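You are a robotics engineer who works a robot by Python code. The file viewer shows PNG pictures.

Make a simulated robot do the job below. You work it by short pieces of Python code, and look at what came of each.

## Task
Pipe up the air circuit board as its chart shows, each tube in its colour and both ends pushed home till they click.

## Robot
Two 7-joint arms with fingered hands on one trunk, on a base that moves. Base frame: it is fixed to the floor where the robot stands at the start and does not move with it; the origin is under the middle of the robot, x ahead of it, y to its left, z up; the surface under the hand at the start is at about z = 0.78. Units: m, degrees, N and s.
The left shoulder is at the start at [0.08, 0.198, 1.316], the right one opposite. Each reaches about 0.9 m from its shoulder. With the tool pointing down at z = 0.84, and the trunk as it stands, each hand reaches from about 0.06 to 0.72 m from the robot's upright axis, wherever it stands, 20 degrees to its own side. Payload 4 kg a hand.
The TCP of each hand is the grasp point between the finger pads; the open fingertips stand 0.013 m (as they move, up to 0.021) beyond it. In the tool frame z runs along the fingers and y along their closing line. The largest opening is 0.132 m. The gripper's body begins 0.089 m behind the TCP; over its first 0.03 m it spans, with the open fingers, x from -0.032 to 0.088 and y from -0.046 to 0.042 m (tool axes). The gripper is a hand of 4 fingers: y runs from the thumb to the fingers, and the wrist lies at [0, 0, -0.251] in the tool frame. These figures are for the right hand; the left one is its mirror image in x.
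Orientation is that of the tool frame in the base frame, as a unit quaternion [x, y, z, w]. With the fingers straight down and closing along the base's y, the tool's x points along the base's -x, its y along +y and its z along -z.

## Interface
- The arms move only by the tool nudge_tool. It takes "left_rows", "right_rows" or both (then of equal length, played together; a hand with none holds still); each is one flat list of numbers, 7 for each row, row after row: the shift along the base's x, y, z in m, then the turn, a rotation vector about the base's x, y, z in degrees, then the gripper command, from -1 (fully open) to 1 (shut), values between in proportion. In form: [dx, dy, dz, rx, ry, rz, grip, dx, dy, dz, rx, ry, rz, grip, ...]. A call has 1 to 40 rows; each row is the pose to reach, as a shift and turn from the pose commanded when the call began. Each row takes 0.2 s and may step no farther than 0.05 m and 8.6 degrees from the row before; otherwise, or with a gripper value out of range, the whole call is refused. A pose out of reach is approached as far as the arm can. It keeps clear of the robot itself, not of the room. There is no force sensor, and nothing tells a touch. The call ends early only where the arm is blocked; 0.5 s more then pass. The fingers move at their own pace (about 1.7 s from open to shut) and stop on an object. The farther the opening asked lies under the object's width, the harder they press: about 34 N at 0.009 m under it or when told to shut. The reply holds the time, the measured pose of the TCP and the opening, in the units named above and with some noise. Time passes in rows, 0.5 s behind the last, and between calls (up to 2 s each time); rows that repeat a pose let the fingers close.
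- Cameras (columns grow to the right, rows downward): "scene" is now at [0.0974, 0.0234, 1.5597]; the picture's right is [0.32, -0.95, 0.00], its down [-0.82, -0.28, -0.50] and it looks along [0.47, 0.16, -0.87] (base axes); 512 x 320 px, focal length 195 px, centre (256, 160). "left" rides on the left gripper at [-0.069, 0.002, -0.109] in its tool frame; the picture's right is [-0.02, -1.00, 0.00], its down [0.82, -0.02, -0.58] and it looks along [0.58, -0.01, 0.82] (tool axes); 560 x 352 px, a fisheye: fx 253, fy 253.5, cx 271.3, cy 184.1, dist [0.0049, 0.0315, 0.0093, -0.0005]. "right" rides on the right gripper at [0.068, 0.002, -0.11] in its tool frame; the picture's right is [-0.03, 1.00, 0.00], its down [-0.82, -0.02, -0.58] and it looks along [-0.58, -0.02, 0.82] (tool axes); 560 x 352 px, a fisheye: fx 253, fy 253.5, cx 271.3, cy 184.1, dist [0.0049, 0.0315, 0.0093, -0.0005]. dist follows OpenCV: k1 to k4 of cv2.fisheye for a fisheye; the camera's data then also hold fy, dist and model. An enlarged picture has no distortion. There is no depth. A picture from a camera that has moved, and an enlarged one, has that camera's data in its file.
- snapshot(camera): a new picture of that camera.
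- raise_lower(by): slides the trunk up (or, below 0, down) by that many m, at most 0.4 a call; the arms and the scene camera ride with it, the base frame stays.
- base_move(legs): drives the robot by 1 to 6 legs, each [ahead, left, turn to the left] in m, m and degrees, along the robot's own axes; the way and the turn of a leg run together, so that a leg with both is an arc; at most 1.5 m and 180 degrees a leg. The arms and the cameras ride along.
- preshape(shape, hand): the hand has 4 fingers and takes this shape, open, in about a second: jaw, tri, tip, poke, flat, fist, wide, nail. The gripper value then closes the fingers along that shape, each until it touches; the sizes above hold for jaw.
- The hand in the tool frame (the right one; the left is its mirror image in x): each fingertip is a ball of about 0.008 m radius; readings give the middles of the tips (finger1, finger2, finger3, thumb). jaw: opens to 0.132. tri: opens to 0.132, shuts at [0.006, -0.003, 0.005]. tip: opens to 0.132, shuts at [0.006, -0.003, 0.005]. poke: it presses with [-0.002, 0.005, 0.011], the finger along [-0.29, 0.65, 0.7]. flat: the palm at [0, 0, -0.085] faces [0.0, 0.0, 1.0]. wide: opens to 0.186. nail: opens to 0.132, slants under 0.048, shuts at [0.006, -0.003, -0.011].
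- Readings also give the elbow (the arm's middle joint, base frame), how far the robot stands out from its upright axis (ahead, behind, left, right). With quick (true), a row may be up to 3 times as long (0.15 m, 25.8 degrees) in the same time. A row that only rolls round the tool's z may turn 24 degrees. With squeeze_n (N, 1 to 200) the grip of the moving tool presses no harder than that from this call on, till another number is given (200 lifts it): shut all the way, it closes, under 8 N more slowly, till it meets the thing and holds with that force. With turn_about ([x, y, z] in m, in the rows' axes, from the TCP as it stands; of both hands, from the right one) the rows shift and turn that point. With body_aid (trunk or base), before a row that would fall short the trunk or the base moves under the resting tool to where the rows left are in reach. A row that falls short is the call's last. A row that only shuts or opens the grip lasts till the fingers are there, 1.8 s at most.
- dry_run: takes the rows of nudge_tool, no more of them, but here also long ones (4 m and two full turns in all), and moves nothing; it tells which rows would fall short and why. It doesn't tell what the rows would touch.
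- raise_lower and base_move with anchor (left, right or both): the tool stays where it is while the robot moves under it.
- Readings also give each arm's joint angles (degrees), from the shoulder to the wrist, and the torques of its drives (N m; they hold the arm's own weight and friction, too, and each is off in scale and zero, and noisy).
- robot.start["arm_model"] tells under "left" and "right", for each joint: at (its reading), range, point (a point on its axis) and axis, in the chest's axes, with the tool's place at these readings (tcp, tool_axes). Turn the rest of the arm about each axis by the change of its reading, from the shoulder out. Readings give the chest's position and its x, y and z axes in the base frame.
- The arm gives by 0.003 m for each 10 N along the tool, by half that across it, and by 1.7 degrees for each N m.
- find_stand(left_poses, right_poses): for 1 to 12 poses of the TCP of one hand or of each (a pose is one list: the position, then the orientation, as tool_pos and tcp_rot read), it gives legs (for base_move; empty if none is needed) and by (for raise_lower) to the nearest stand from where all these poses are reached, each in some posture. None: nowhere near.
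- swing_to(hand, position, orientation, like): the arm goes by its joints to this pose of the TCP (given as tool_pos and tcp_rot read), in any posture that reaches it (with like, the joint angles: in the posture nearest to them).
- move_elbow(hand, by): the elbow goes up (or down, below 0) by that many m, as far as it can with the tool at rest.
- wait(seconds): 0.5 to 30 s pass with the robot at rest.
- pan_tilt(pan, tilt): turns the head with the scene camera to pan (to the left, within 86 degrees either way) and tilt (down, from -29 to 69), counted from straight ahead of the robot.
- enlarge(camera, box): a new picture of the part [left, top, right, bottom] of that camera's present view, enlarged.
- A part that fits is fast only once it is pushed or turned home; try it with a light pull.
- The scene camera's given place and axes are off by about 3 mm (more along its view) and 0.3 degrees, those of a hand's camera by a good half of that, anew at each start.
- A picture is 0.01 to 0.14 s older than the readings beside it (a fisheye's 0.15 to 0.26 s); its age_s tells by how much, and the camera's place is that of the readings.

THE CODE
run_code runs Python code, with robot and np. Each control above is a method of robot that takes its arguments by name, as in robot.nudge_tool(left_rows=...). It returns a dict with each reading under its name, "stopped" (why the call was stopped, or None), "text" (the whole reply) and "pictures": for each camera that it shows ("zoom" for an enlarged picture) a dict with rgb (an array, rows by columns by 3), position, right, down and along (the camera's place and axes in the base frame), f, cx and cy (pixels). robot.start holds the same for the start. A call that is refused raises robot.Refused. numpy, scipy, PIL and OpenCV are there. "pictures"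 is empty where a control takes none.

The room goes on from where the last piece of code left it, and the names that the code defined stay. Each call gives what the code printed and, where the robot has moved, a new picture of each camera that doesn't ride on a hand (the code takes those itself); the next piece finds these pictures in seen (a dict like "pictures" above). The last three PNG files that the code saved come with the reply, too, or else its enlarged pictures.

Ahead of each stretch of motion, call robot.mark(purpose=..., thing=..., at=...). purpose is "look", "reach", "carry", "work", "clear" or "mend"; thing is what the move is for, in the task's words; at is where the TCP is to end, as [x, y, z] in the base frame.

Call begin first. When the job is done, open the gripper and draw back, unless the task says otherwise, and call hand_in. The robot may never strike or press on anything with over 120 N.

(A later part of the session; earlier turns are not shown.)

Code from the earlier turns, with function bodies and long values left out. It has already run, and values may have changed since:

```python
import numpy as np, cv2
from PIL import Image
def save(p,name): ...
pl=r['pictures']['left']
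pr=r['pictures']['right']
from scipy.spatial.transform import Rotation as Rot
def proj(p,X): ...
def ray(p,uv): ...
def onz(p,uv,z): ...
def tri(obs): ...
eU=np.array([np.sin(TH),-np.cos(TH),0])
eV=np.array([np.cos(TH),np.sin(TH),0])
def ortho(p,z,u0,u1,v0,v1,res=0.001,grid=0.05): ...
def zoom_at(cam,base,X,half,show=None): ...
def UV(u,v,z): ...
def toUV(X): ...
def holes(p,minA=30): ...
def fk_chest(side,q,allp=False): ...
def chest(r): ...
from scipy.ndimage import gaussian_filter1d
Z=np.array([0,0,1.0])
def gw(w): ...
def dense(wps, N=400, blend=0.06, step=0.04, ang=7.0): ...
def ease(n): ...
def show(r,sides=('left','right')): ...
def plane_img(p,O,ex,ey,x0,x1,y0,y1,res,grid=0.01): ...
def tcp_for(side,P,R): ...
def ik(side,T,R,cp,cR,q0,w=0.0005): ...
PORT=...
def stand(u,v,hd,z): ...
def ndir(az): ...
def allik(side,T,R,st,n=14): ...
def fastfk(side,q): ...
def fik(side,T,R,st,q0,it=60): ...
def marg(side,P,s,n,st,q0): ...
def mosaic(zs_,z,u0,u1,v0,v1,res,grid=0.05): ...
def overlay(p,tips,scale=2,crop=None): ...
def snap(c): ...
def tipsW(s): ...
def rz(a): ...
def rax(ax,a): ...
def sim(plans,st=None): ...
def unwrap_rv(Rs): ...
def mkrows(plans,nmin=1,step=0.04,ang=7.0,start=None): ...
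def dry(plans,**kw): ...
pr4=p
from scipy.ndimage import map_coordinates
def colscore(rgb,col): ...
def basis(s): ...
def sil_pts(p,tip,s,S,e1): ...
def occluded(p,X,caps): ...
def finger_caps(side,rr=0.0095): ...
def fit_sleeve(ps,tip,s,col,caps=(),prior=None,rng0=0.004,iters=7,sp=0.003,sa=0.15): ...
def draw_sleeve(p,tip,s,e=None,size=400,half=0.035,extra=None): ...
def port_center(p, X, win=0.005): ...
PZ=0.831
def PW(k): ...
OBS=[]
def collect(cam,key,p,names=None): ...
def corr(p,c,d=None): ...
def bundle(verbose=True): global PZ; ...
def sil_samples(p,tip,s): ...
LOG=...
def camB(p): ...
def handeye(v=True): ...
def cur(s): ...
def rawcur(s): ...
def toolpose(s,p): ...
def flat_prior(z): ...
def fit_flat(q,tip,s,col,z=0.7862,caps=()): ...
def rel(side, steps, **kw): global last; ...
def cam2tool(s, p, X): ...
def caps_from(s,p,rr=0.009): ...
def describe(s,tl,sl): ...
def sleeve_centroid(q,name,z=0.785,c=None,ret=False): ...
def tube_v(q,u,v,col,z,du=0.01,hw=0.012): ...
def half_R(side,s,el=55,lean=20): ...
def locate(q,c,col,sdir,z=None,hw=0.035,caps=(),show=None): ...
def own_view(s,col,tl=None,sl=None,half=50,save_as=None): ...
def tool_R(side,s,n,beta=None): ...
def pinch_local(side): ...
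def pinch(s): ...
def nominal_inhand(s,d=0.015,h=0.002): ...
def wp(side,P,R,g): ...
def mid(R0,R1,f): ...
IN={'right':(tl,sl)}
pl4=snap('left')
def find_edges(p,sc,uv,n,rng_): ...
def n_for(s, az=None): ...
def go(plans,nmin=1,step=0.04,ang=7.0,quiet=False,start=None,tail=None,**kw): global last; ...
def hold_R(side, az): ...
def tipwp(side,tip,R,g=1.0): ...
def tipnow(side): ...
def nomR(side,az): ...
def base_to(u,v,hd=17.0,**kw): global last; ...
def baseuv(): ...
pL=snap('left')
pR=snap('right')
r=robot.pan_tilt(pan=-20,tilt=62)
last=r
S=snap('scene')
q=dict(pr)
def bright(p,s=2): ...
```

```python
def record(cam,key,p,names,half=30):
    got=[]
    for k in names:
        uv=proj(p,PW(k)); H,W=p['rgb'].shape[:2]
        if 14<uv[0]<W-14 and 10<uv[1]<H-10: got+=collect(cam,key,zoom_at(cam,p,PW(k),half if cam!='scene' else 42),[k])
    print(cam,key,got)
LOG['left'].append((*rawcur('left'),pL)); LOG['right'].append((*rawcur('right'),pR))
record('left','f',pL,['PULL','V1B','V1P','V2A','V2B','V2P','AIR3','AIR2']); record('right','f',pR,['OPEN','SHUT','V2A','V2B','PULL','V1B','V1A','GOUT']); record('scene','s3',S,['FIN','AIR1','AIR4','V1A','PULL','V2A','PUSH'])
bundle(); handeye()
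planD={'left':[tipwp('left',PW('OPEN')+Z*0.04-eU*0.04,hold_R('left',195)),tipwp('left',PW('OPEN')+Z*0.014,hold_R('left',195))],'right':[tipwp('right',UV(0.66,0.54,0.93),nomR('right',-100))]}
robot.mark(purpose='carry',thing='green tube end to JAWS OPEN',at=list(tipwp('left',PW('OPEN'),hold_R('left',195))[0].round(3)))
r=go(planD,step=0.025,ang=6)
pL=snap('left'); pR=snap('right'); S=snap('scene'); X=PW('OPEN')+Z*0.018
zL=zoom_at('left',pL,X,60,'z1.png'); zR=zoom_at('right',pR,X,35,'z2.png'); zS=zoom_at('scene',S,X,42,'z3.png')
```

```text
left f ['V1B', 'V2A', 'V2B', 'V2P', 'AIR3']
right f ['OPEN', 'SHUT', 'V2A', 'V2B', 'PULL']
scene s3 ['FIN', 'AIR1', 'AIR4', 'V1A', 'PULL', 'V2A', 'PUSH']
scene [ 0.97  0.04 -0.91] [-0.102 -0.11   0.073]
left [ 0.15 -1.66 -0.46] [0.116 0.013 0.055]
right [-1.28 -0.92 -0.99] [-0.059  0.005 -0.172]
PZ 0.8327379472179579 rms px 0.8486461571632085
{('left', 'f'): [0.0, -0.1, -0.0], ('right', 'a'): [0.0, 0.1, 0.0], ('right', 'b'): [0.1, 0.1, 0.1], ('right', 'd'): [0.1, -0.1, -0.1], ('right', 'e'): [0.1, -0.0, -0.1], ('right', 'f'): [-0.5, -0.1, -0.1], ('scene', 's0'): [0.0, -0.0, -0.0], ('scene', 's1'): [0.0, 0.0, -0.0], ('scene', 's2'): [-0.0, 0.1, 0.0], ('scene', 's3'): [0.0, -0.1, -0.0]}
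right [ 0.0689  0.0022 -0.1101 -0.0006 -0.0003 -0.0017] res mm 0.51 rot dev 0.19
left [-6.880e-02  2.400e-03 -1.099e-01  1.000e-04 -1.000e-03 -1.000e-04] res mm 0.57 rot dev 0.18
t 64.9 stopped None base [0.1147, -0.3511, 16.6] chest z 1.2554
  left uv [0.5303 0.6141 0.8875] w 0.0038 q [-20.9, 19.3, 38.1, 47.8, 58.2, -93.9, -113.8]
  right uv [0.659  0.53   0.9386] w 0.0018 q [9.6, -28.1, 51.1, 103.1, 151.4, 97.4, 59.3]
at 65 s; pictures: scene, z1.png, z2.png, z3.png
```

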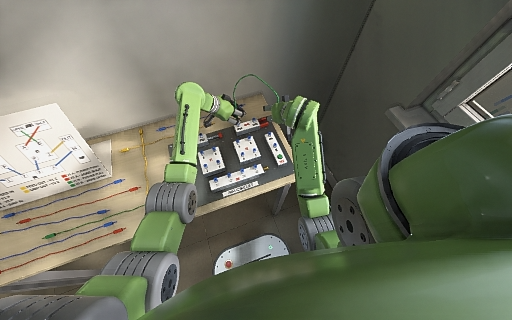

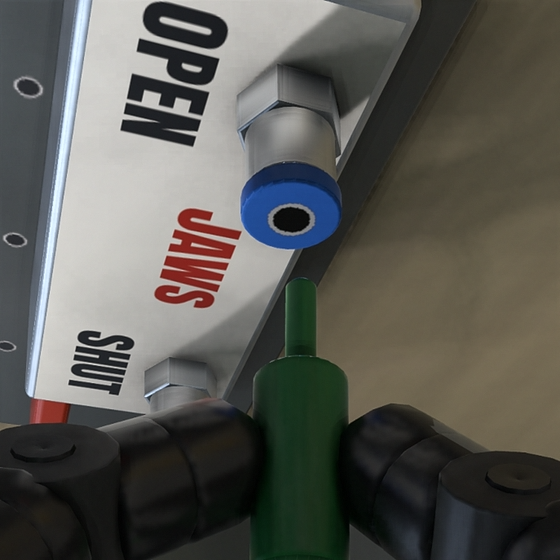

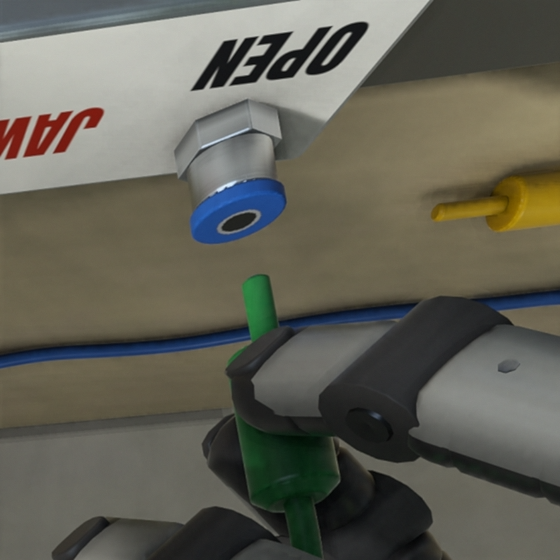

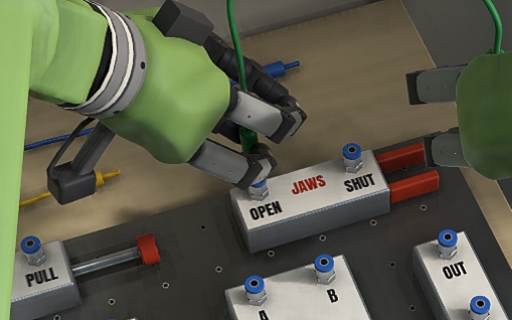

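```python
def anchor(q,X,uv):
    d=ray(q,uv); w=X-q['position']; q=dict(q); q['position']=q['position']+(w-(w@d)*d); return q
def hand_caps(side,T,R,rr=0.0088):
    caps=[]; nail=last[side+'_shape']=='nail'
    for t in last[side+'_fingertips']:
        t=np.array(t); sg=np.sign(t[1]) if abs(t[1])>1e-4 else 1
        k1=t+(np.array([0,sg*0.020,-0.007]) if nail else np.array([0,sg*0.0155,-0.0145])); k2=np.array([t[0],sg*0.047,-0.040]); k3=np.array([t[0],sg*0.033,-0.088])
        for k in (0,0.33,0.66): caps.append((T+R.apply(t+k*(k1-t)),rr))
        for k in np.linspace(0,1,6): caps.append((T+R.apply(k1+k*(k2-k1)),0.0115)); caps.append((T+R.apply(k2+k*(k3-k2)),0.012))
    return caps
def measure(side,port,col,cams=None,save_as='z1.png',key=None):
    cams=cams or [side,'right' if side=='left' else 'left']; X=PW(port); qs=[]; raw={}
    for c in cams: raw[c]=snap(c)
    if side not in raw: raw[side]=snap(side)
    T,R=toolpose(side,raw[side]); tl,sl=IN[side]; tip=T+R.apply(tl); s=R.apply(sl); sh=np.zeros(3); used=[]
    for c in cams:
        C=(X+tip-0.03*s)/2; uv=proj(raw[c],C)
        if not(10<uv[0]<raw[c]['rgb'].shape[1]-10 and 6<uv[1]<raw[c]['rgb'].shape[0]-6): print(c,'out of view'); continue
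        dist=np.linalg.norm(C-raw[c]['position']); z0=zoom_at(c,raw[c],C,42 if c=='scene' else float(np.clip(253*0.036/dist,28,70))); q=corr(z0,c)
        h=port_center(q,X,0.006)
        if h is None: print(c,'port not seen')
        else:
            if key: OBS.append((c,key,z0,port,h))
            q2=anchor(q,X,h); print(c,'anchor shift mm',(toUV(q2['position']-q['position'])*1000).round(1),end='; ')
            if c==side: sh=q2['position']-q['position']
            q=q2
        qs.append(q); used.append(c)
    T=T+sh; tip=tip+sh
    tip,s,info=fit_sleeve(qs,tip,s,col,caps=hand_caps(side,T,R),rng0=0.003,sp=0.003,sa=0.05)
    IN[side]=(R.inv().apply(tip-T),R.inv().apply(s))
    print('\n',side,describe(side,*IN[side]),info['n'],round(info['med'],2),info['bias'])
    print(' tip-port mm (u,v,z)',(toUV(tip-X)*1000).round(2),'tilt deg (u,v)',np.degrees(toUV(s)[:2]).round(1))
    th=np.linspace(0,2*np.pi,16,endpoint=False); ring=X+0.0025*(np.outer(np.cos(th),eU)+np.outer(np.sin(th),eV))
    if save_as: Image.fromarray(np.hstack([draw_sleeve(q,tip,s,ob[3],520,0.036,ring) for q,ob in zip(qs,info['obs'])])).save(save_as)
    return dict(tip=tip,s=s,T=T,R=R,X=X,qs=qs)
m=measure('left','OPEN','green',key='g')
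```

```text
left anchor shift mm [-0.3 -2.1 -1.2]; right anchor shift mm [ 1.   0.5 -0.1]; 
 left d=16.2 below=1.5 y=-0.2 pitch=1.2 yaw=0.8 [35, 39] 0.42 [-0.02  0.  ]
 tip-port mm (u,v,z) [-1.4   0.62 11.31] tilt deg (u,v) [0.4 1.2]
at 65 s; pictures: z1.png
```

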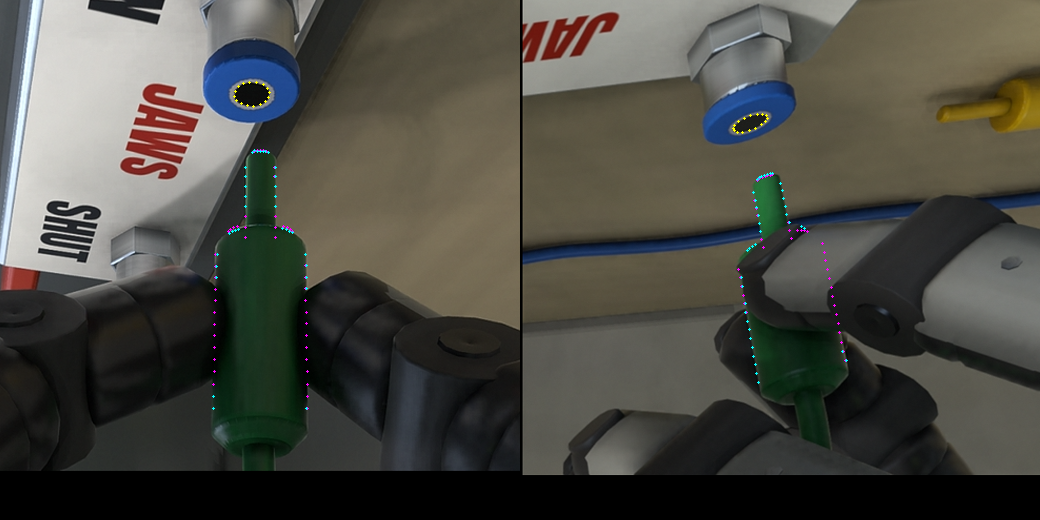

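```python
def align_rows(m,side,h,fix_tilt=True):
    # shift and turn (about the TCP) that bring the tip to height h over the port, upright
    ax=np.cross(m['s'],-Z); Rd=Rot.from_rotvec(ax if fix_tilt else np.zeros(3))
    tip2=m['T']+Rd.apply(m['tip']-m['T']); return m['X']+Z*h-tip2,np.degrees(Rd.as_rotvec())
sh,rv=align_rows(m,'left',0.003)
r=rel('left',[(sh*np.array([1,1,0.55]),rv,1.0),(sh,rv,1.0),(sh,rv,1.0)]); print(r['left_joint torques'])
m=measure('left','OPEN','green')
```

```text
[-1.91, 13.54, 12.89, 6.22, 0.65, 0.88, 0.11]
left anchor shift mm [ 1.6 -1.4  1.4]; right anchor shift mm [0.5 0.5 0.3]; 
 left d=14.5 below=-2.0 y=-0.1 pitch=1.4 yaw=0.7 [36, 32] 0.44 [-0.78 -0.13]
 tip-port mm (u,v,z) [0.35 0.58 5.02] tilt deg (u,v) [-0.2  0.4]
at 66 s; pictures: scene, z1.png
```

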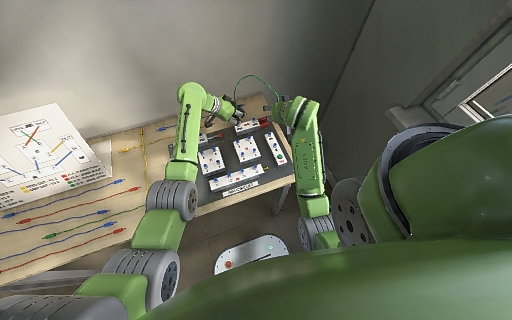

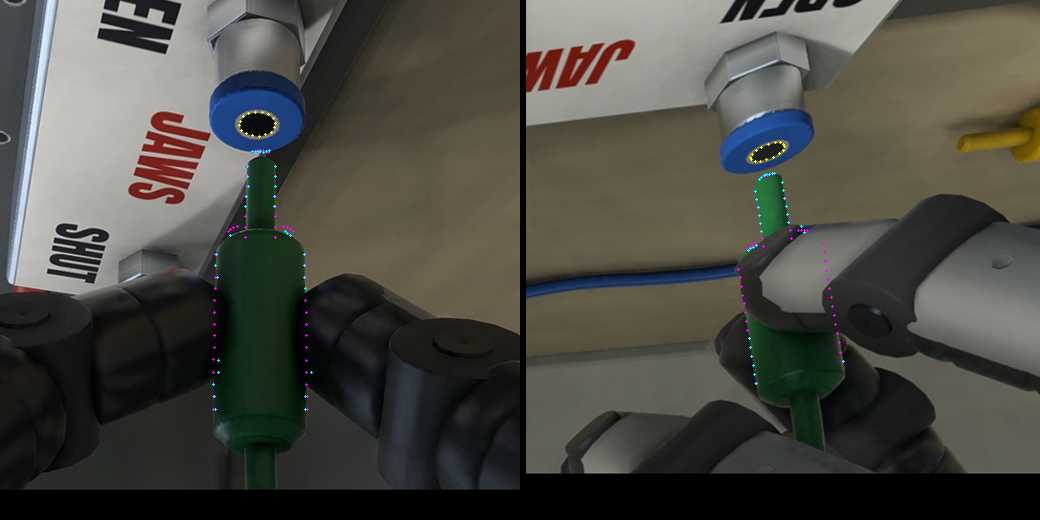

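```python
print('asked',toUV(sh)*1000,rv,'now',toUV(last['left_tool_pos']),'before [0.5303 0.6141 0.8875]',last['chest position'])
def find_edges(p,sc,uv,n,rng_):
    k=np.arange(-rng_-3,rng_+3.01,0.5); pts=uv[:,None]+k[None,:,None]*n[:,None]; tg=np.stack([-n[:,1],n[:,0]],1)
    samp=lambda A: sum(map_coordinates(A,[(pts+o*tg[:,None])[...,1],(pts+o*tg[:,None])[...,0]],order=1,mode='nearest') for o in (-1,0,1))/3
    v=np.maximum(samp(sc),-0.03)
    g=-gaussian_filter1d(v,2.2,axis=1,order=1); i=np.argmax(g[:,6:-6],1)+6; j=np.arange(len(uv)); b0=g[j,i]
    rgb=np.sqrt(p['rgb'].astype(np.float32)); G=np.sqrt(sum(gaussian_filter1d(samp(rgb[...,c]),1.6,axis=1,order=1)**2 for c in range(3)))
    idx=np.arange(len(k))[None]; Gm=np.where((idx>=i[:,None]-2)&(idx<=i[:,None]+3),G,0); i=np.clip(np.argmax(Gm,1),1,len(k)-2)
    a,b,c=G[j,i-1],G[j,i],G[j,i+1]; off=k[i]+0.5*np.clip(0.5*(a-c)/np.minimum(a-2*b+c,-1e-9),-1,1)
    H,W=sc.shape; ok=(b0>0.008)&(uv[:,0]>3)&(uv[:,0]<W-4)&(uv[:,1]>3)&(uv[:,1]<H-4)
    return off,ok
m=measure('left','OPEN','green')
```

```text
asked [ 1.67878139  0.35676496 -8.40078293] [-0.0585269   1.29194896  0.        ] now [0.53275316 0.61619779 0.8798    ] before [0.5303 0.6141 0.8875] [0.1175, -0.354, 1.2554]
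left anchor shift mm [ 1.6 -1.4  1.4]; right anchor shift mm [0.5 0.5 0.3]; 
 left d=13.7 below=-1.9 y=-0.2 pitch=1.5 yaw=0.5 [41, 26] 0.23 [-1.33 -0.44]
 tip-port mm (u,v,z) [0.3  0.68 5.81] tilt deg (u,v) [-0.4  0.5]
at 66 s; pictures: z1.png
```

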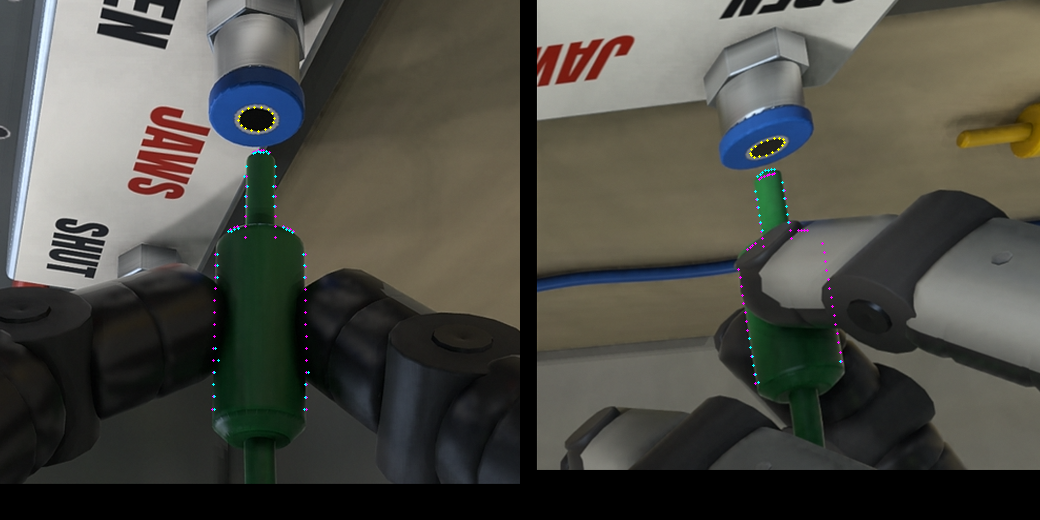

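```python
def status(side,T0=None,asked=None):
    T,R=cur(side); s='%s tip z-port %.1f'%(side,(tipnow(side)[2]-PZ)*1000)
    if T0 is not None: s+=' moved %s'%(toUV(T-T0)*1000).round(1)
    if asked is not None: s+=' asked %s'%(toUV(asked)*1000).round(1)
    print(s,'tq',last[side+'_joint torques'],'tips',[t[1] for t in last[side+'_fingertips']],last['stopped'])
def views(side,port,name='z1.png',cams=None):
    X=PW(port)+Z*0.014; ims=[]
    for c in cams or [side,'right' if side=='left' else 'left']:
        p=snap(c); dist=np.linalg.norm(X-p['position']); uv=proj(p,X)
        if not(10<uv[0]<p['rgb'].shape[1]-10 and 6<uv[1]<p['rgb'].shape[0]-6): continue
        z=zoom_at(c,p,X,42 if c=='scene' else float(np.clip(253*0.032/dist,28,70))); im=np.clip((z['rgb']/255.)**0.8*255,0,255).astype(np.uint8)
        if c!='scene': im=im[::-1,::-1]
        ims.append(cv2.resize(im,(int(im.shape[1]*520/im.shape[0]),520),interpolation=cv2.INTER_CUBIC))
    Image.fromarray(np.hstack(ims)).save(name)
robot.mark(purpose='work',thing='green tube end into JAWS OPEN',at=list(tipwp('left',PW('OPEN')-Z*0.013,cur('left')[1])[0].round(3)))
sh,rv=align_rows(m,'left',-0.005,False); T0=cur('left')[0].copy(); xy=sh*np.array([1,1,0])
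r=rel('left',[(xy+Z*sh[2]*f,1.0) for f in (0.25,0.45,0.65,0.85,1.0)]); status('left',T0,sh); views('left','OPEN')
```

```text
left tip z-port -4.0 moved [-1.  -1.3 -8.6] asked [ -0.3  -0.7 -10.8] tq [-2.08, 12.31, 10.61, 4.49, 0.05, 0.2, 0.12] tips [0.0108, 0.0058, -0.0045, -0.0111] None
at 67 s; pictures: scene, z1.png
```

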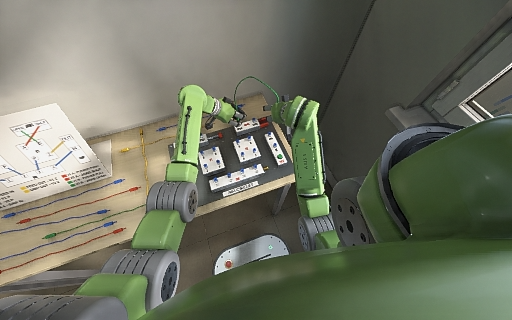

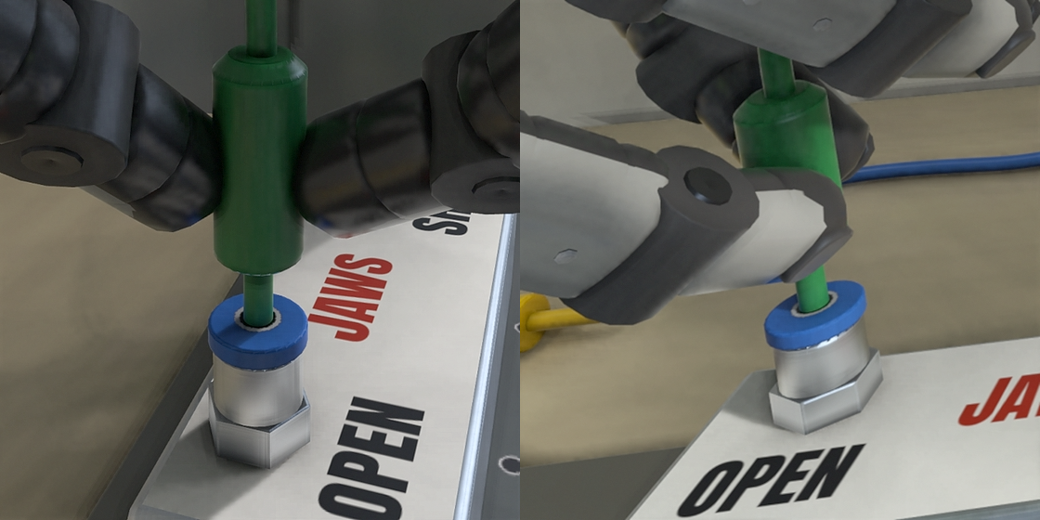

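```python
T0=cur('left')[0].copy(); sh=-Z*0.006
r=rel('left',[(sh*f,1.0) for f in (0.33,0.66,1.0)]); status('left',T0,sh); views('left','OPEN')
```

```text
left tip z-port -8.3 moved [ 2.3  0.3 -4.3] asked [ 0.  0. -6.] tq [-2.06, 11.23, 9.45, 3.91, -0.29, -0.05, 0.11] tips [0.0108, 0.0058, -0.0045, -0.0111] None
at 68 s; pictures: scene, z1.png
```

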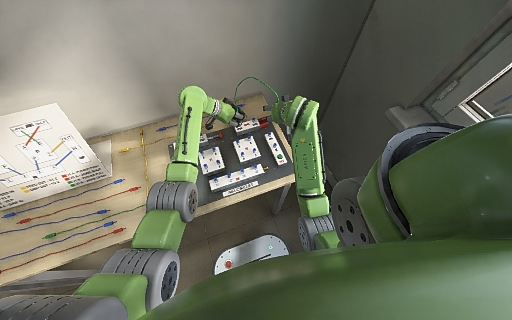

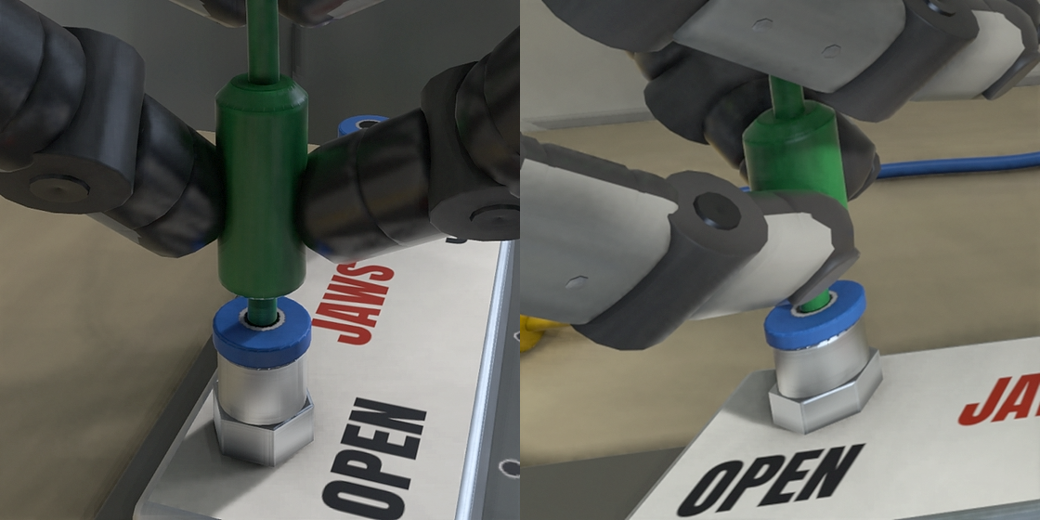

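```python
T0=cur('left')[0].copy(); sh=-Z*0.006-eU*0.0015
r=rel('left',[(sh*f,1.0) for f in (0.33,0.66,1.0)]); status('left',T0,sh); views('left','OPEN')
```

```text
left tip z-port -10.2 moved [-2.8 -1.1 -1.8] asked [-1.5  0.  -6. ] tq [-1.41, 7.88, 6.58, 2.12, -1.39, -1.1, 0.1] tips [0.0107, 0.0058, -0.0045, -0.0111] None
at 69 s; pictures: scene, z1.png
```

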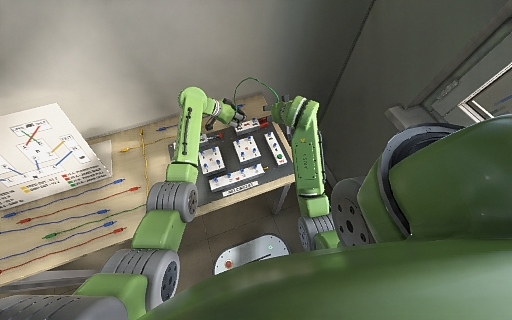

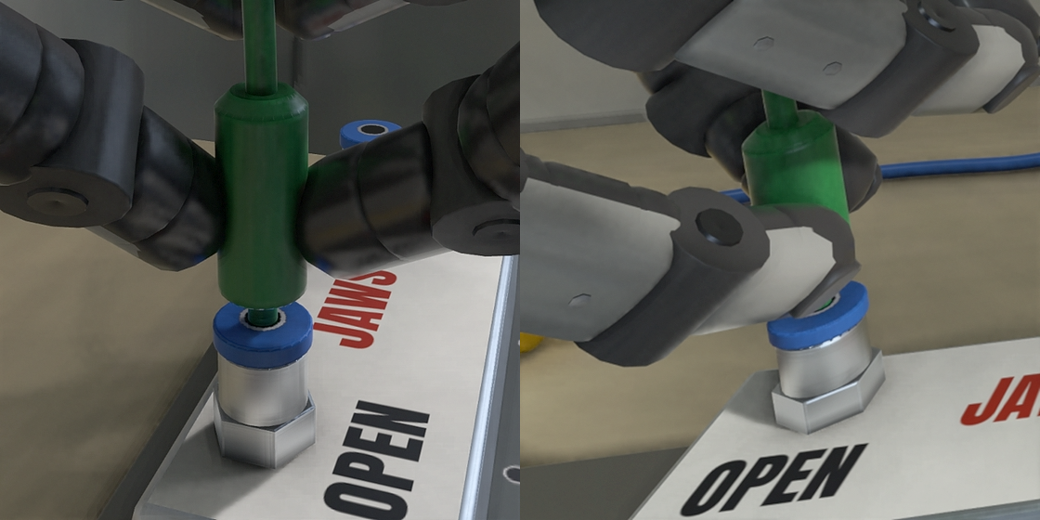

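```python
def force(side,tq0,tq=None):
    tq=np.array(last[side+'_joint torques'] if tq is None else tq); cp,cR=chest(last); t,r,P,A=fastfk(side,last[side+'_joint angles']); t=t+r@pinch_local(side)
    J=np.cross(A,t-P); w=np.array([1,1,1,1.5,2.5,2.5,2.5]); F=np.linalg.lstsq(J*w[:,None],(tq-np.array(tq0))*w,rcond=None)[0]; return toUV(cR@F).round(1)
tq0=[-1.91, 13.54, 12.89, 6.22, 0.65, 0.88, 0.11]
for tq in ([-2.08, 12.31, 10.61, 4.49, 0.05, 0.2, 0.12],[-2.06, 11.23, 9.45, 3.91, -0.29, -0.05, 0.11],None): print(force('left',tq0,tq))
def gapview(c,port,res=0.00008):
    X=PW(port); p=snap(c); dist=np.linalg.norm(X-p['position']); q=corr(zoom_at(c,p,X+Z*0.012,42 if c=='scene' else float(np.clip(253*0.03/dist,28,70))),c)
    w=X-q['position']; ex=np.cross(w,Z); ex/=np.linalg.norm(ex)
    im=plane_img(q,X,ex,Z,-0.016,0.016,-0.010,0.040,res,0.005); return np.clip((im/255.)**0.7*255,0,255).astype(np.uint8)
Image.fromarray(np.hstack([gapview(c,'OPEN') for c in ('left','right')])).save('z1.png')
```

```text
[-0.5 -0.1 -3.4]
[-0.8  0.1 -5.3]
[-3.6 -1.  -9.3]
at 69 s; pictures: z1.png
```

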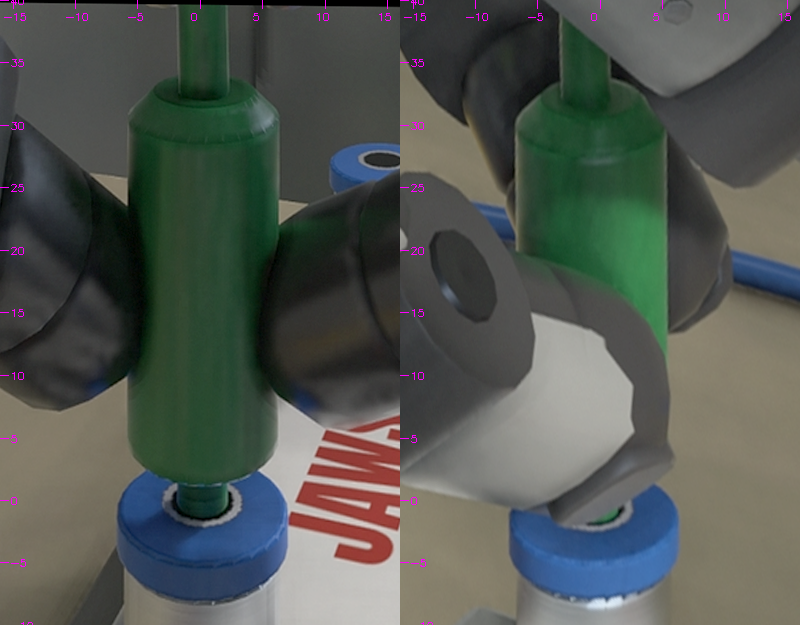

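```python
T0=cur('left')[0].copy(); sh=-Z*0.005+eU*0.0012+eV*0.0005
r=rel('left',[(sh*f,1.0) for f in (0.0,0.33,0.66,1.0)],squeeze_n=20); status('left',T0,sh); print(force('left',tq0))
Image.fromarray(np.hstack([gapview(c,'OPEN') for c in ('left','right')])).save('z1.png')
```

```text
left tip z-port -14.1 moved [ 1.   1.  -3.9] asked [ 1.2  0.5 -5. ] tq [-1.05, 9.01, 6.59, 1.99, -1.64, -0.57, 0.03] tips [0.0107, 0.0054, -0.0045, -0.01] None
[ -1.6   3.1 -11.2]
at 70 s; pictures: scene, z1.png
```

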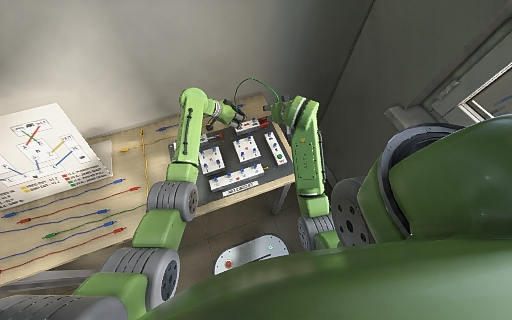

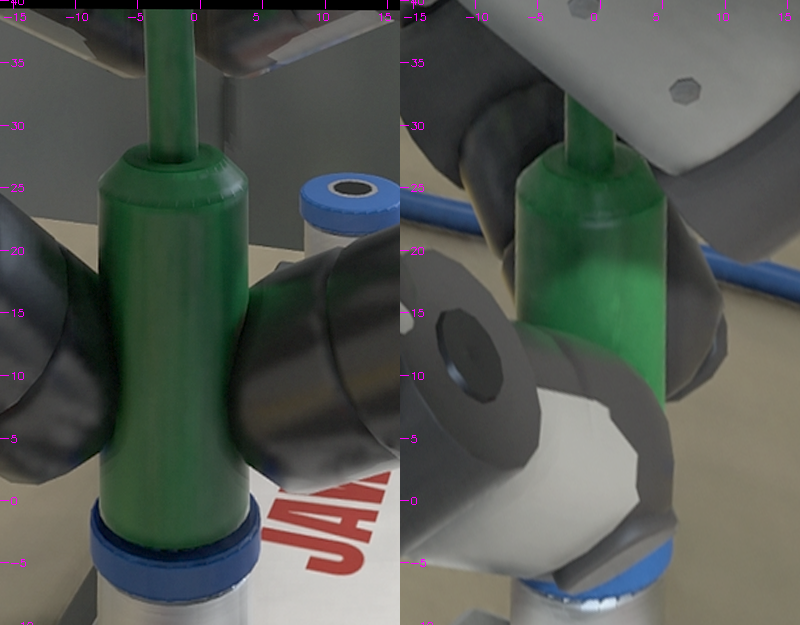

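```python
T0=cur('left')[0].copy(); sh=Z*0.0135
r=rel('left',[(sh*f,1.0) for f in (0.35,0.7,0.9,1.0)]); status('left',T0,sh); print(force('left',tq0))
Image.fromarray(np.hstack([gapview(c,'OPEN') for c in ('left','right')])).save('z1.png')
```

```text
left tip z-port -13.6 moved [0.2 0.5 0.4] asked [ 0.   0.  13.5] tq [-1.87, 15.89, 14.36, 6.88, 1.6, 0.67, 0.14] tips [0.0097, 0.0054, -0.0045, -0.0107] None
[-1.6 -4.   5.2]
at 71 s; pictures: scene, z1.png
```

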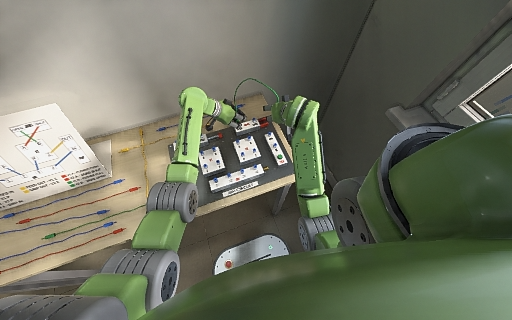

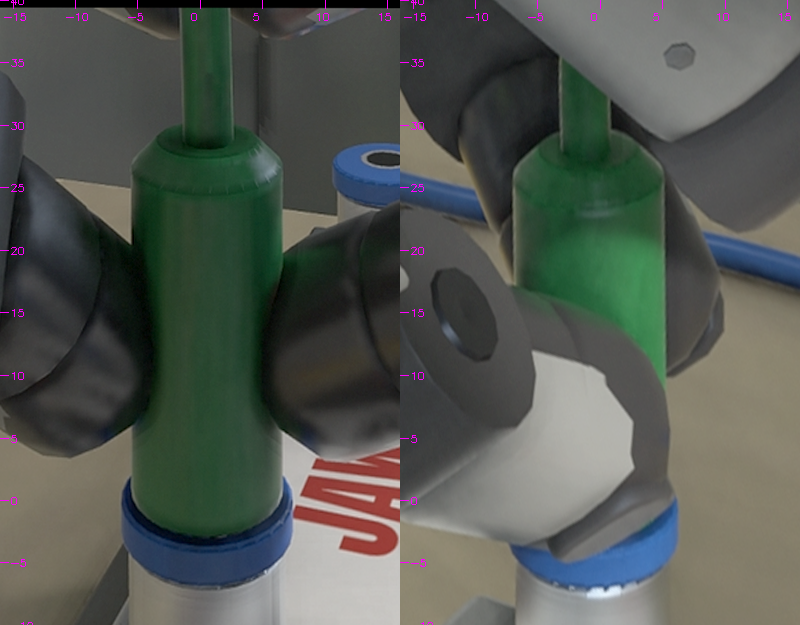

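```python
robot.mark(purpose='clear',thing='green tube end in JAWS OPEN',at=list(tcp_for('left',UV(0.40,0.535,0.905),nomR('left',183)).round(3)))
r=rel('left',[(-Z*0.004,1.0),(-Z*0.004,gw(0.028))])
T,R=cur('left'); RR=hold_R('right',-92)
planE={'left':[(T+ndir(195)*0.05+Z*0.018,R,gw(0.03)),wp('left',UV(0.40,0.535,0.905),nomR('left',183),gw(0.04))],
       'right':[tipwp('right',UV(0.61,0.53,0.905),mid(cur('right')[1],RR,0.5)),tipwp('right',PW('V2B')+Z*0.04+eU*0.01,RR),tipwp('right',PW('V2B')+Z*0.02,RR)]}
if dry(planE,step=0.02,ang=6):
    robot.mark(purpose='carry',thing='green tube end to V2 B',at=list(tipwp('right',PW('V2B'),RR)[0].round(3)))
    r=go(planE,step=0.02,ang=6)
    views('right','V2B','z1.png',['right','left','scene'])
    pL=snap('left'); pR=snap('right'); Image.fromarray(np.vstack([pL['rgb'][::-1,::-1],pR['rgb'][::-1,::-1]]).astype(np.uint8)).save('z2.png')
```

```text
10 rows: every row is in reach
t 76.1 stopped None base [0.1147, -0.3511, 16.6] chest z 1.2563
  left uv [0.4112 0.5346 0.9195] w 0.0385 q [-8.5, -1.4, 57.7, 58.0, 82.6, -126.3, -110.6]
  right uv [0.5383 0.5162 0.8629] w 0.0018 q [-10.0, -31.4, 40.1, 104.9, 149.2, 81.6, 77.2]
at 76 s; pictures: scene, z1.png, z2.png
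```

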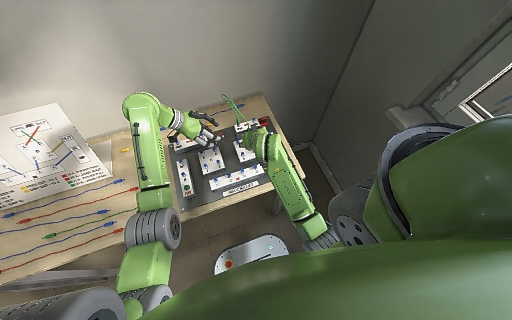

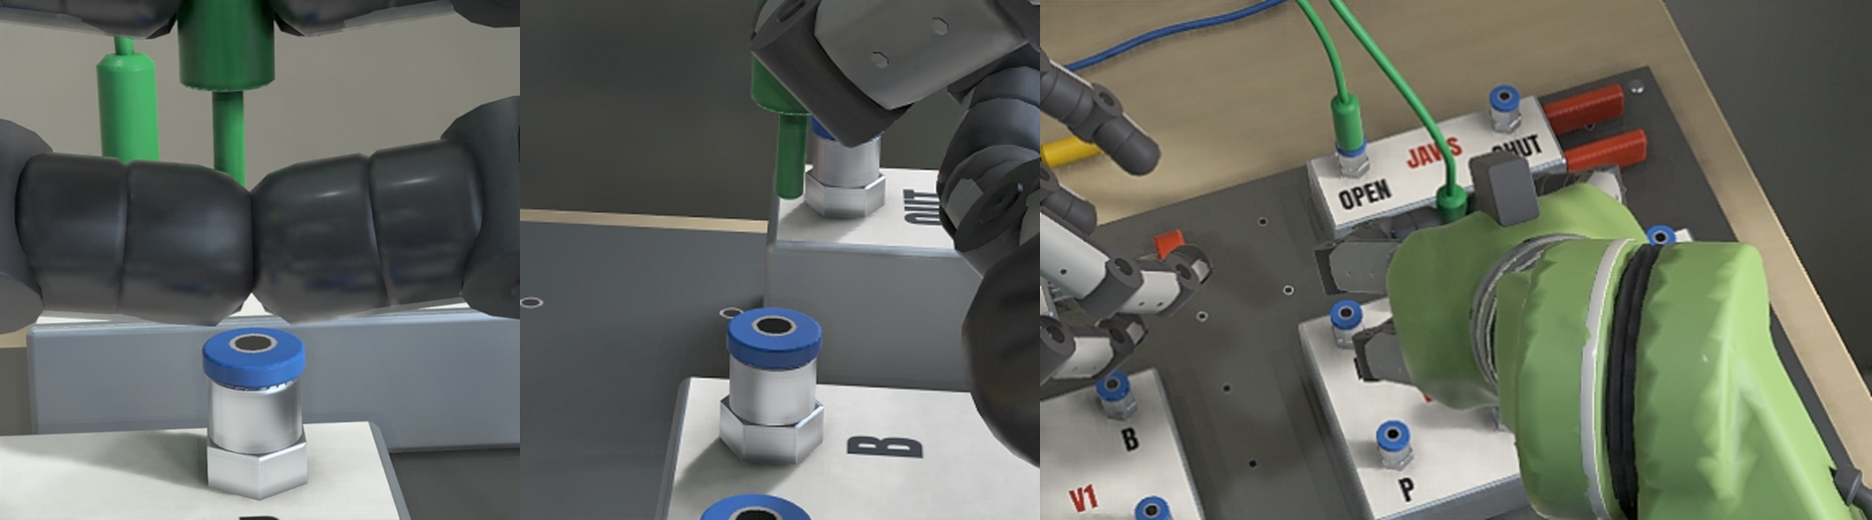

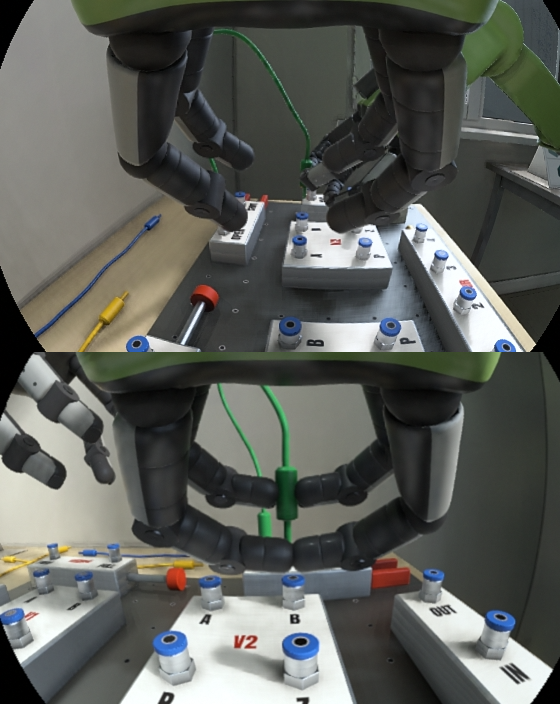

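```python
m=measure('right','V2B','green',key='h')
X=PW('V2B'); p=snap('left'); q=corr(zoom_at('left',p,X+Z*0.01-eV*0.02,45),'left'); q=anchor(q,X,port_center(q,X))
Image.fromarray(np.clip((plane_img(q,X,-eV,Z,-0.015,0.07,-0.025,0.06,0.00012,0.005)/255.)**0.6*255,0,255).astype(np.uint8)).save('z2.png')
```

```text
right anchor shift mm [-0.5 -0.  -0.1]; left anchor shift mm [0.1 0.2 0.1]; 
 right d=15.3 below=2.9 y=-0.1 pitch=-1.5 yaw=-0.5 [31, 33] 0.15 [-0.67 -1.37]
 tip-port mm (u,v,z) [-2.54 -1.48 21.47] tilt deg (u,v) [-0.1  1.8]
at 76 s; pictures: z1.png, z2.png
```

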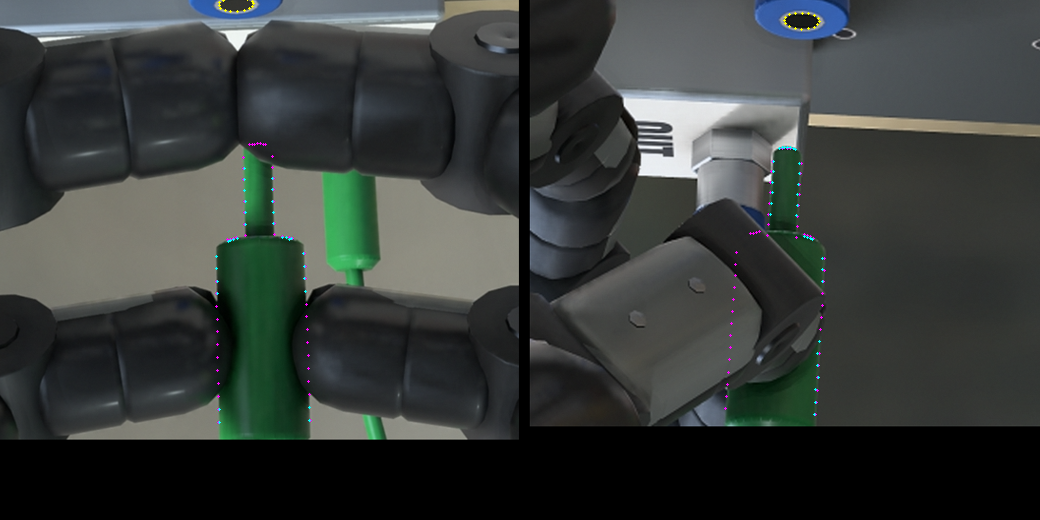

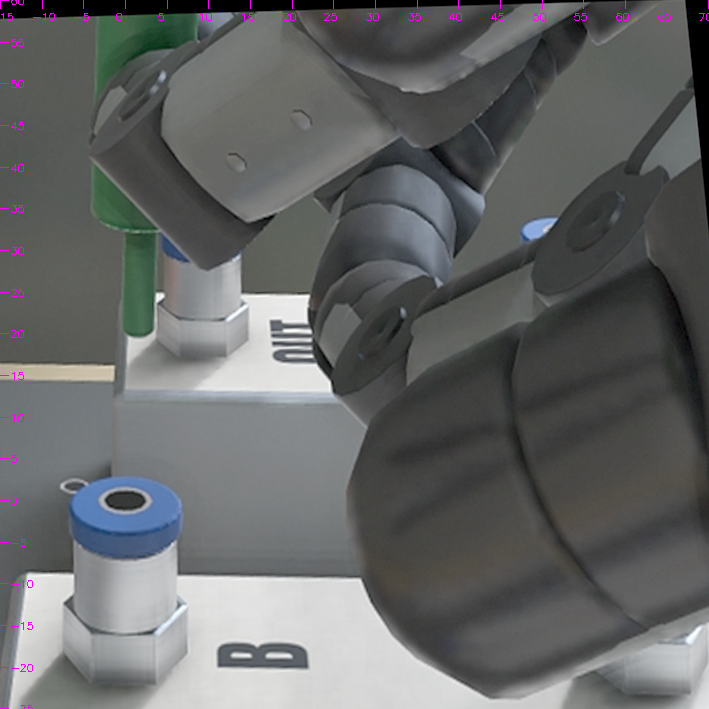

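```python
USED={'OPEN'}
def cam_fix(c,raw,port,nmax=4,key=None,skip=()):
    # translation of camera c that makes the free ports near the target fall where they are known to be
    X0=PW(port); cand=sorted([k for k in PORT if k not in USED and k not in skip],key=lambda k:np.linalg.norm(PW(k)-X0)); A=np.eye(3)/0.0012**2; b=np.zeros(3); got=[]; obs=[]
    for k in cand[:9]:
        X=PW(k); uv=proj(raw,X); H,W=raw['rgb'].shape[:2]; w=X-raw['position']; dist=np.linalg.norm(w)
        if not(16<uv[0]<W-16 and 12<uv[1]<H-12) or -w[2]/dist<0.17 or (c!='scene' and np.hypot(uv[0]-271,uv[1]-184)>250): continue
        z0=zoom_at(c,raw,X,42 if c=='scene' else float(np.clip(253*0.02/dist,28,70))); q=corr(z0,c); h=port_center(q,X,0.0045)
        if h is None: continue
        if key: OBS.append((c,key,z0,k,h))
        d=ray(q,h); M=np.eye(3)-np.outer(d,d); sg=0.0001+0.003*np.linalg.norm(X-X0); A+=M/sg**2; b+=M@(X-q['position'])/sg**2; got.append(k); obs.append((M,X-q['position']))
        if len(got)>=nmax: break
    t=np.linalg.solve(A,b); print(c,'marks',got,'shift',(toUV(t)*1000).round(1),'res',[round(float(np.linalg.norm(M@(w-t)))*1000,2) for M,w in obs]); return t
def measure(side,port,col,cams=None,save_as='z1.png',key=None,skip=(),sa=0.05):
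    cams=cams or [side,'right' if side=='left' else 'left']; X=PW(port); qs=[]; raw={c:snap(c) for c in set(cams)|{side}}
    fix={c:cam_fix(c,raw[c],port,key=key,skip=skip) for c in raw}
    T,R=toolpose(side,raw[side]); T=T+fix[side]; tl,sl=IN[side]; tip=T+R.apply(tl); s=R.apply(sl)
    for c in cams:
        C=tip-0.014*s; uv=proj(raw[c],C)
        if not(10<uv[0]<raw[c]['rgb'].shape[1]-10 and 6<uv[1]<raw[c]['rgb'].shape[0]-6): print(c,'out of view'); continue
        dist=np.linalg.norm(C-raw[c]['position']); q=corr(zoom_at(c,raw[c],C,42 if c=='scene' else float(np.clip(253*0.034/dist,28,70))),c); q['position']=q['position']+fix[c]; qs.append(q)
    caps=hand_caps(side,T,R); o='right' if side=='left' else 'left'
    if o in raw: To,Ro=toolpose(o,raw[o]); caps+=hand_caps(o,To+fix[o],Ro)
    tip,s,info=fit_sleeve(qs,tip,s,col,caps=caps,rng0=0.0025,sp=0.003,sa=sa)
    IN[side]=(R.inv().apply(tip-T),R.inv().apply(s))
    print(' ',side,describe(side,*IN[side]),info['n'],round(info['med'],2),info['bias'])
    print('  tip-port mm (u,v,z)',(toUV(tip-X)*1000).round(2),'tilt deg (u,v)',np.degrees(toUV(s)[:2]).round(1))
    th=np.linspace(0,2*np.pi,16,endpoint=False); ring=X+0.0025*(np.outer(np.cos(th),eU)+np.outer(np.sin(th),eV))
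    if save_as: Image.fromarray(np.clip((np.hstack([draw_sleeve(q,tip,s,ob[3],480,0.036,ring)[::-1,::-1] for q,ob in zip(qs,info['obs'])])/255.)**0.75*255,0,255).astype(np.uint8)).save(save_as)
    return dict(tip=tip,s=s,T=T,R=R,X=X,qs=qs)
def align_rows(m,side,h,fix_tilt=True,want=-Z):
    ax=np.cross(m['s'],want/np.linalg.norm(want)); Rd=Rot.from_rotvec(ax if fix_tilt else np.zeros(3))
    tip2=m['T']+Rd.apply(m['tip']-m['T']); return m['X']+Z*h-tip2,np.degrees(Rd.as_rotvec())
sh,rv=align_rows(m,'right',0.004,True,-Z+ndir(-92)*np.radians(1.5)); T0=cur('right')[0].copy()
r=rel('right',[(sh*np.array([0.6,0.6,0.35]),rv*0.5,1.0),(sh*np.array([1,1,0.75]),rv,1.0),(sh,rv,1.0),(sh,rv,1.0)]); status('right',T0,sh); tq0=r['right_joint torques']
m=measure('right','V2B','green')
```

```text
right tip z-port 4.1 moved [  3.2   2.5 -16.1] asked [  2.5   1.9 -17. ] tq [0.63, 5.29, 9.75, 7.25, -0.14, -0.85, -0.16] tips [0.0043, 0.0117, -0.0111, -0.0082] None
right marks ['V2Z', 'V2P', 'GOUT', 'SHUT'] shift [-0.1 -0.2  2.7] res [0.12, 0.14, 0.13, 0.18]
left marks ['V2B', 'V2A', 'V2P', 'SHUT'] shift [-0.4  0.3 -0.3] res [0.03, 0.15, 0.3, 0.26]
  right d=14.1 below=3.1 y=-0.1 pitch=-1.8 yaw=-0.4 [24, 29] 0.18 [-0.63 -0.77]
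  tip-port mm (u,v,z) [2.34 0.2  7.83] tilt deg (u,v) [ 0.  -1.2]
at 77 s; pictures: scene, z1.png
```

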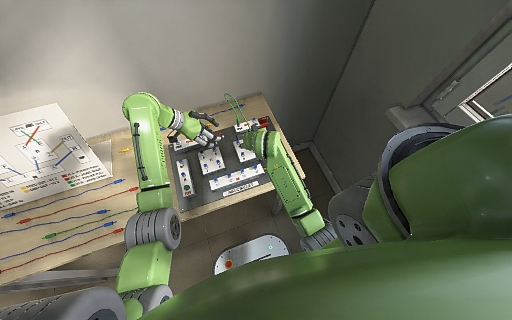

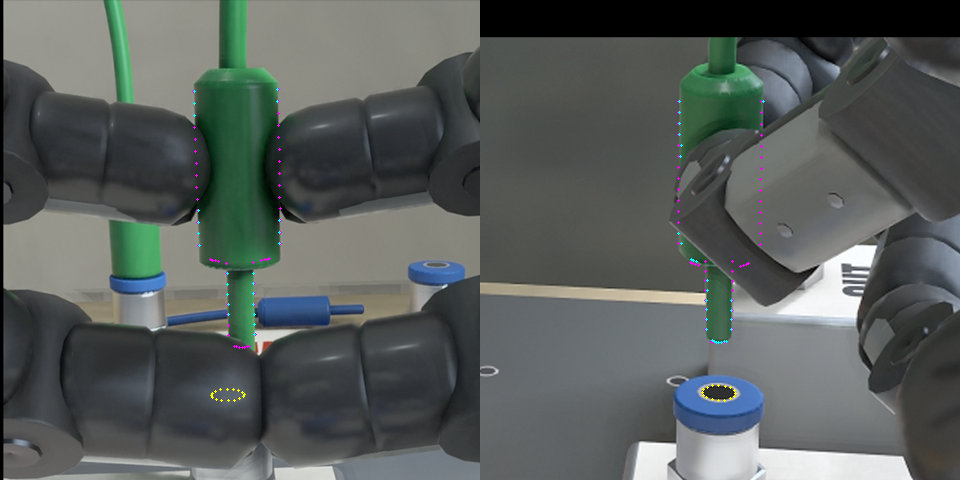

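```python
T0=cur('right')[0].copy(); r=robot.wait(seconds=0.5); last=r; status('right',T0)
m=measure('right','V2B','green')
```

```text
right tip z-port 5.5 moved [-0.2  0.1  0.2] tq [0.55, 4.69, 9.05, 7.29, -0.22, -0.67, -0.24] tips [0.0043, 0.0117, -0.0111, -0.0082] None
right marks ['V2Z', 'V2P', 'GOUT', 'SHUT'] shift [-0.7 -0.5  0.1] res [0.15, 0.15, 0.15, 0.23]
left marks ['V2B', 'V2A', 'V2P', 'SHUT'] shift [-0.3 -0.1 -0.1] res [0.03, 0.14, 0.27, 0.25]
  right d=15.8 below=3.1 y=-0.1 pitch=-2.0 yaw=-0.4 [30, 30] 0.25 [-0.83 -0.6 ]
  tip-port mm (u,v,z) [1.65 0.12 3.8 ] tilt deg (u,v) [-0.  -1.1]
at 77 s; pictures: scene, z1.png
```

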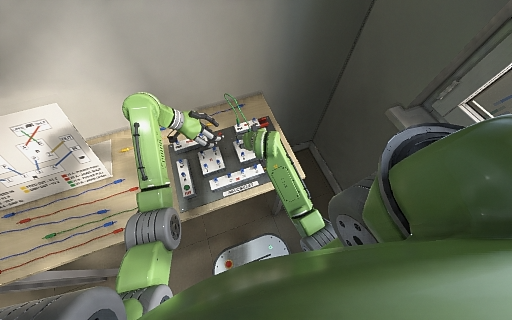

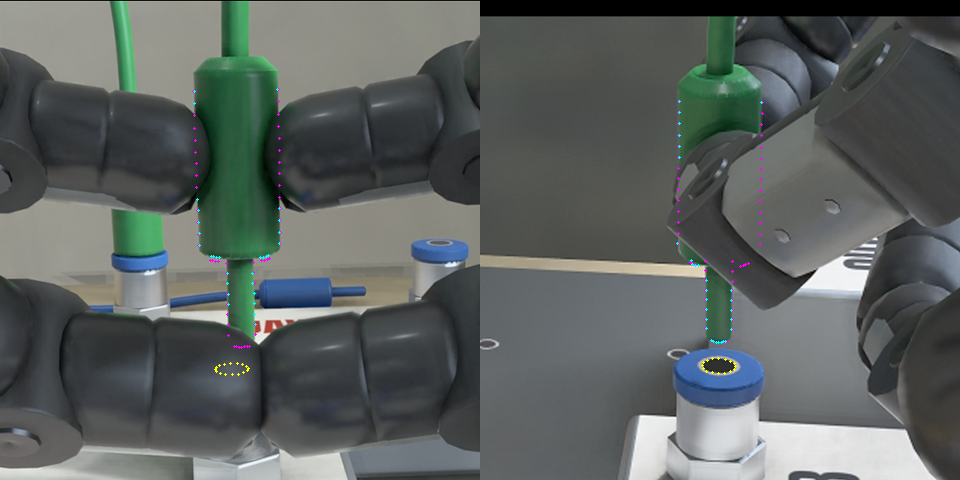

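```python
def settle(t=0.5):
    global last
    last=robot.wait(seconds=t)
robot.mark(purpose='work',thing='green tube end into V2 B',at=list(tipwp('right',PW('V2B')-Z*0.013,cur('right')[1])[0].round(3)))
sh,rv=align_rows(m,'right',-0.009,False); T0=cur('right')[0].copy(); xy=sh*np.array([1,1,0]); tq0=last['right_joint torques']
r=rel('right',[(xy+Z*sh[2]*f,1.0) for f in (0.08,0.2,0.35,0.55,0.78,1.0)],squeeze_n=10); settle(); status('right',T0,sh); print(force('right',tq0)); views('right','V2B')
```

```text
right tip z-port -8.8 moved [ -1.2  -0.5 -12.6] asked [ -1.6  -0.1 -12.8] tq [0.29, 3.12, 8.44, 5.9, 0.09, -0.13, -0.17] tips [0.0043, 0.0116, -0.0111, -0.007] None
[-0.9 -0.8 -2.3]
at 80 s; pictures: scene, z1.png
```

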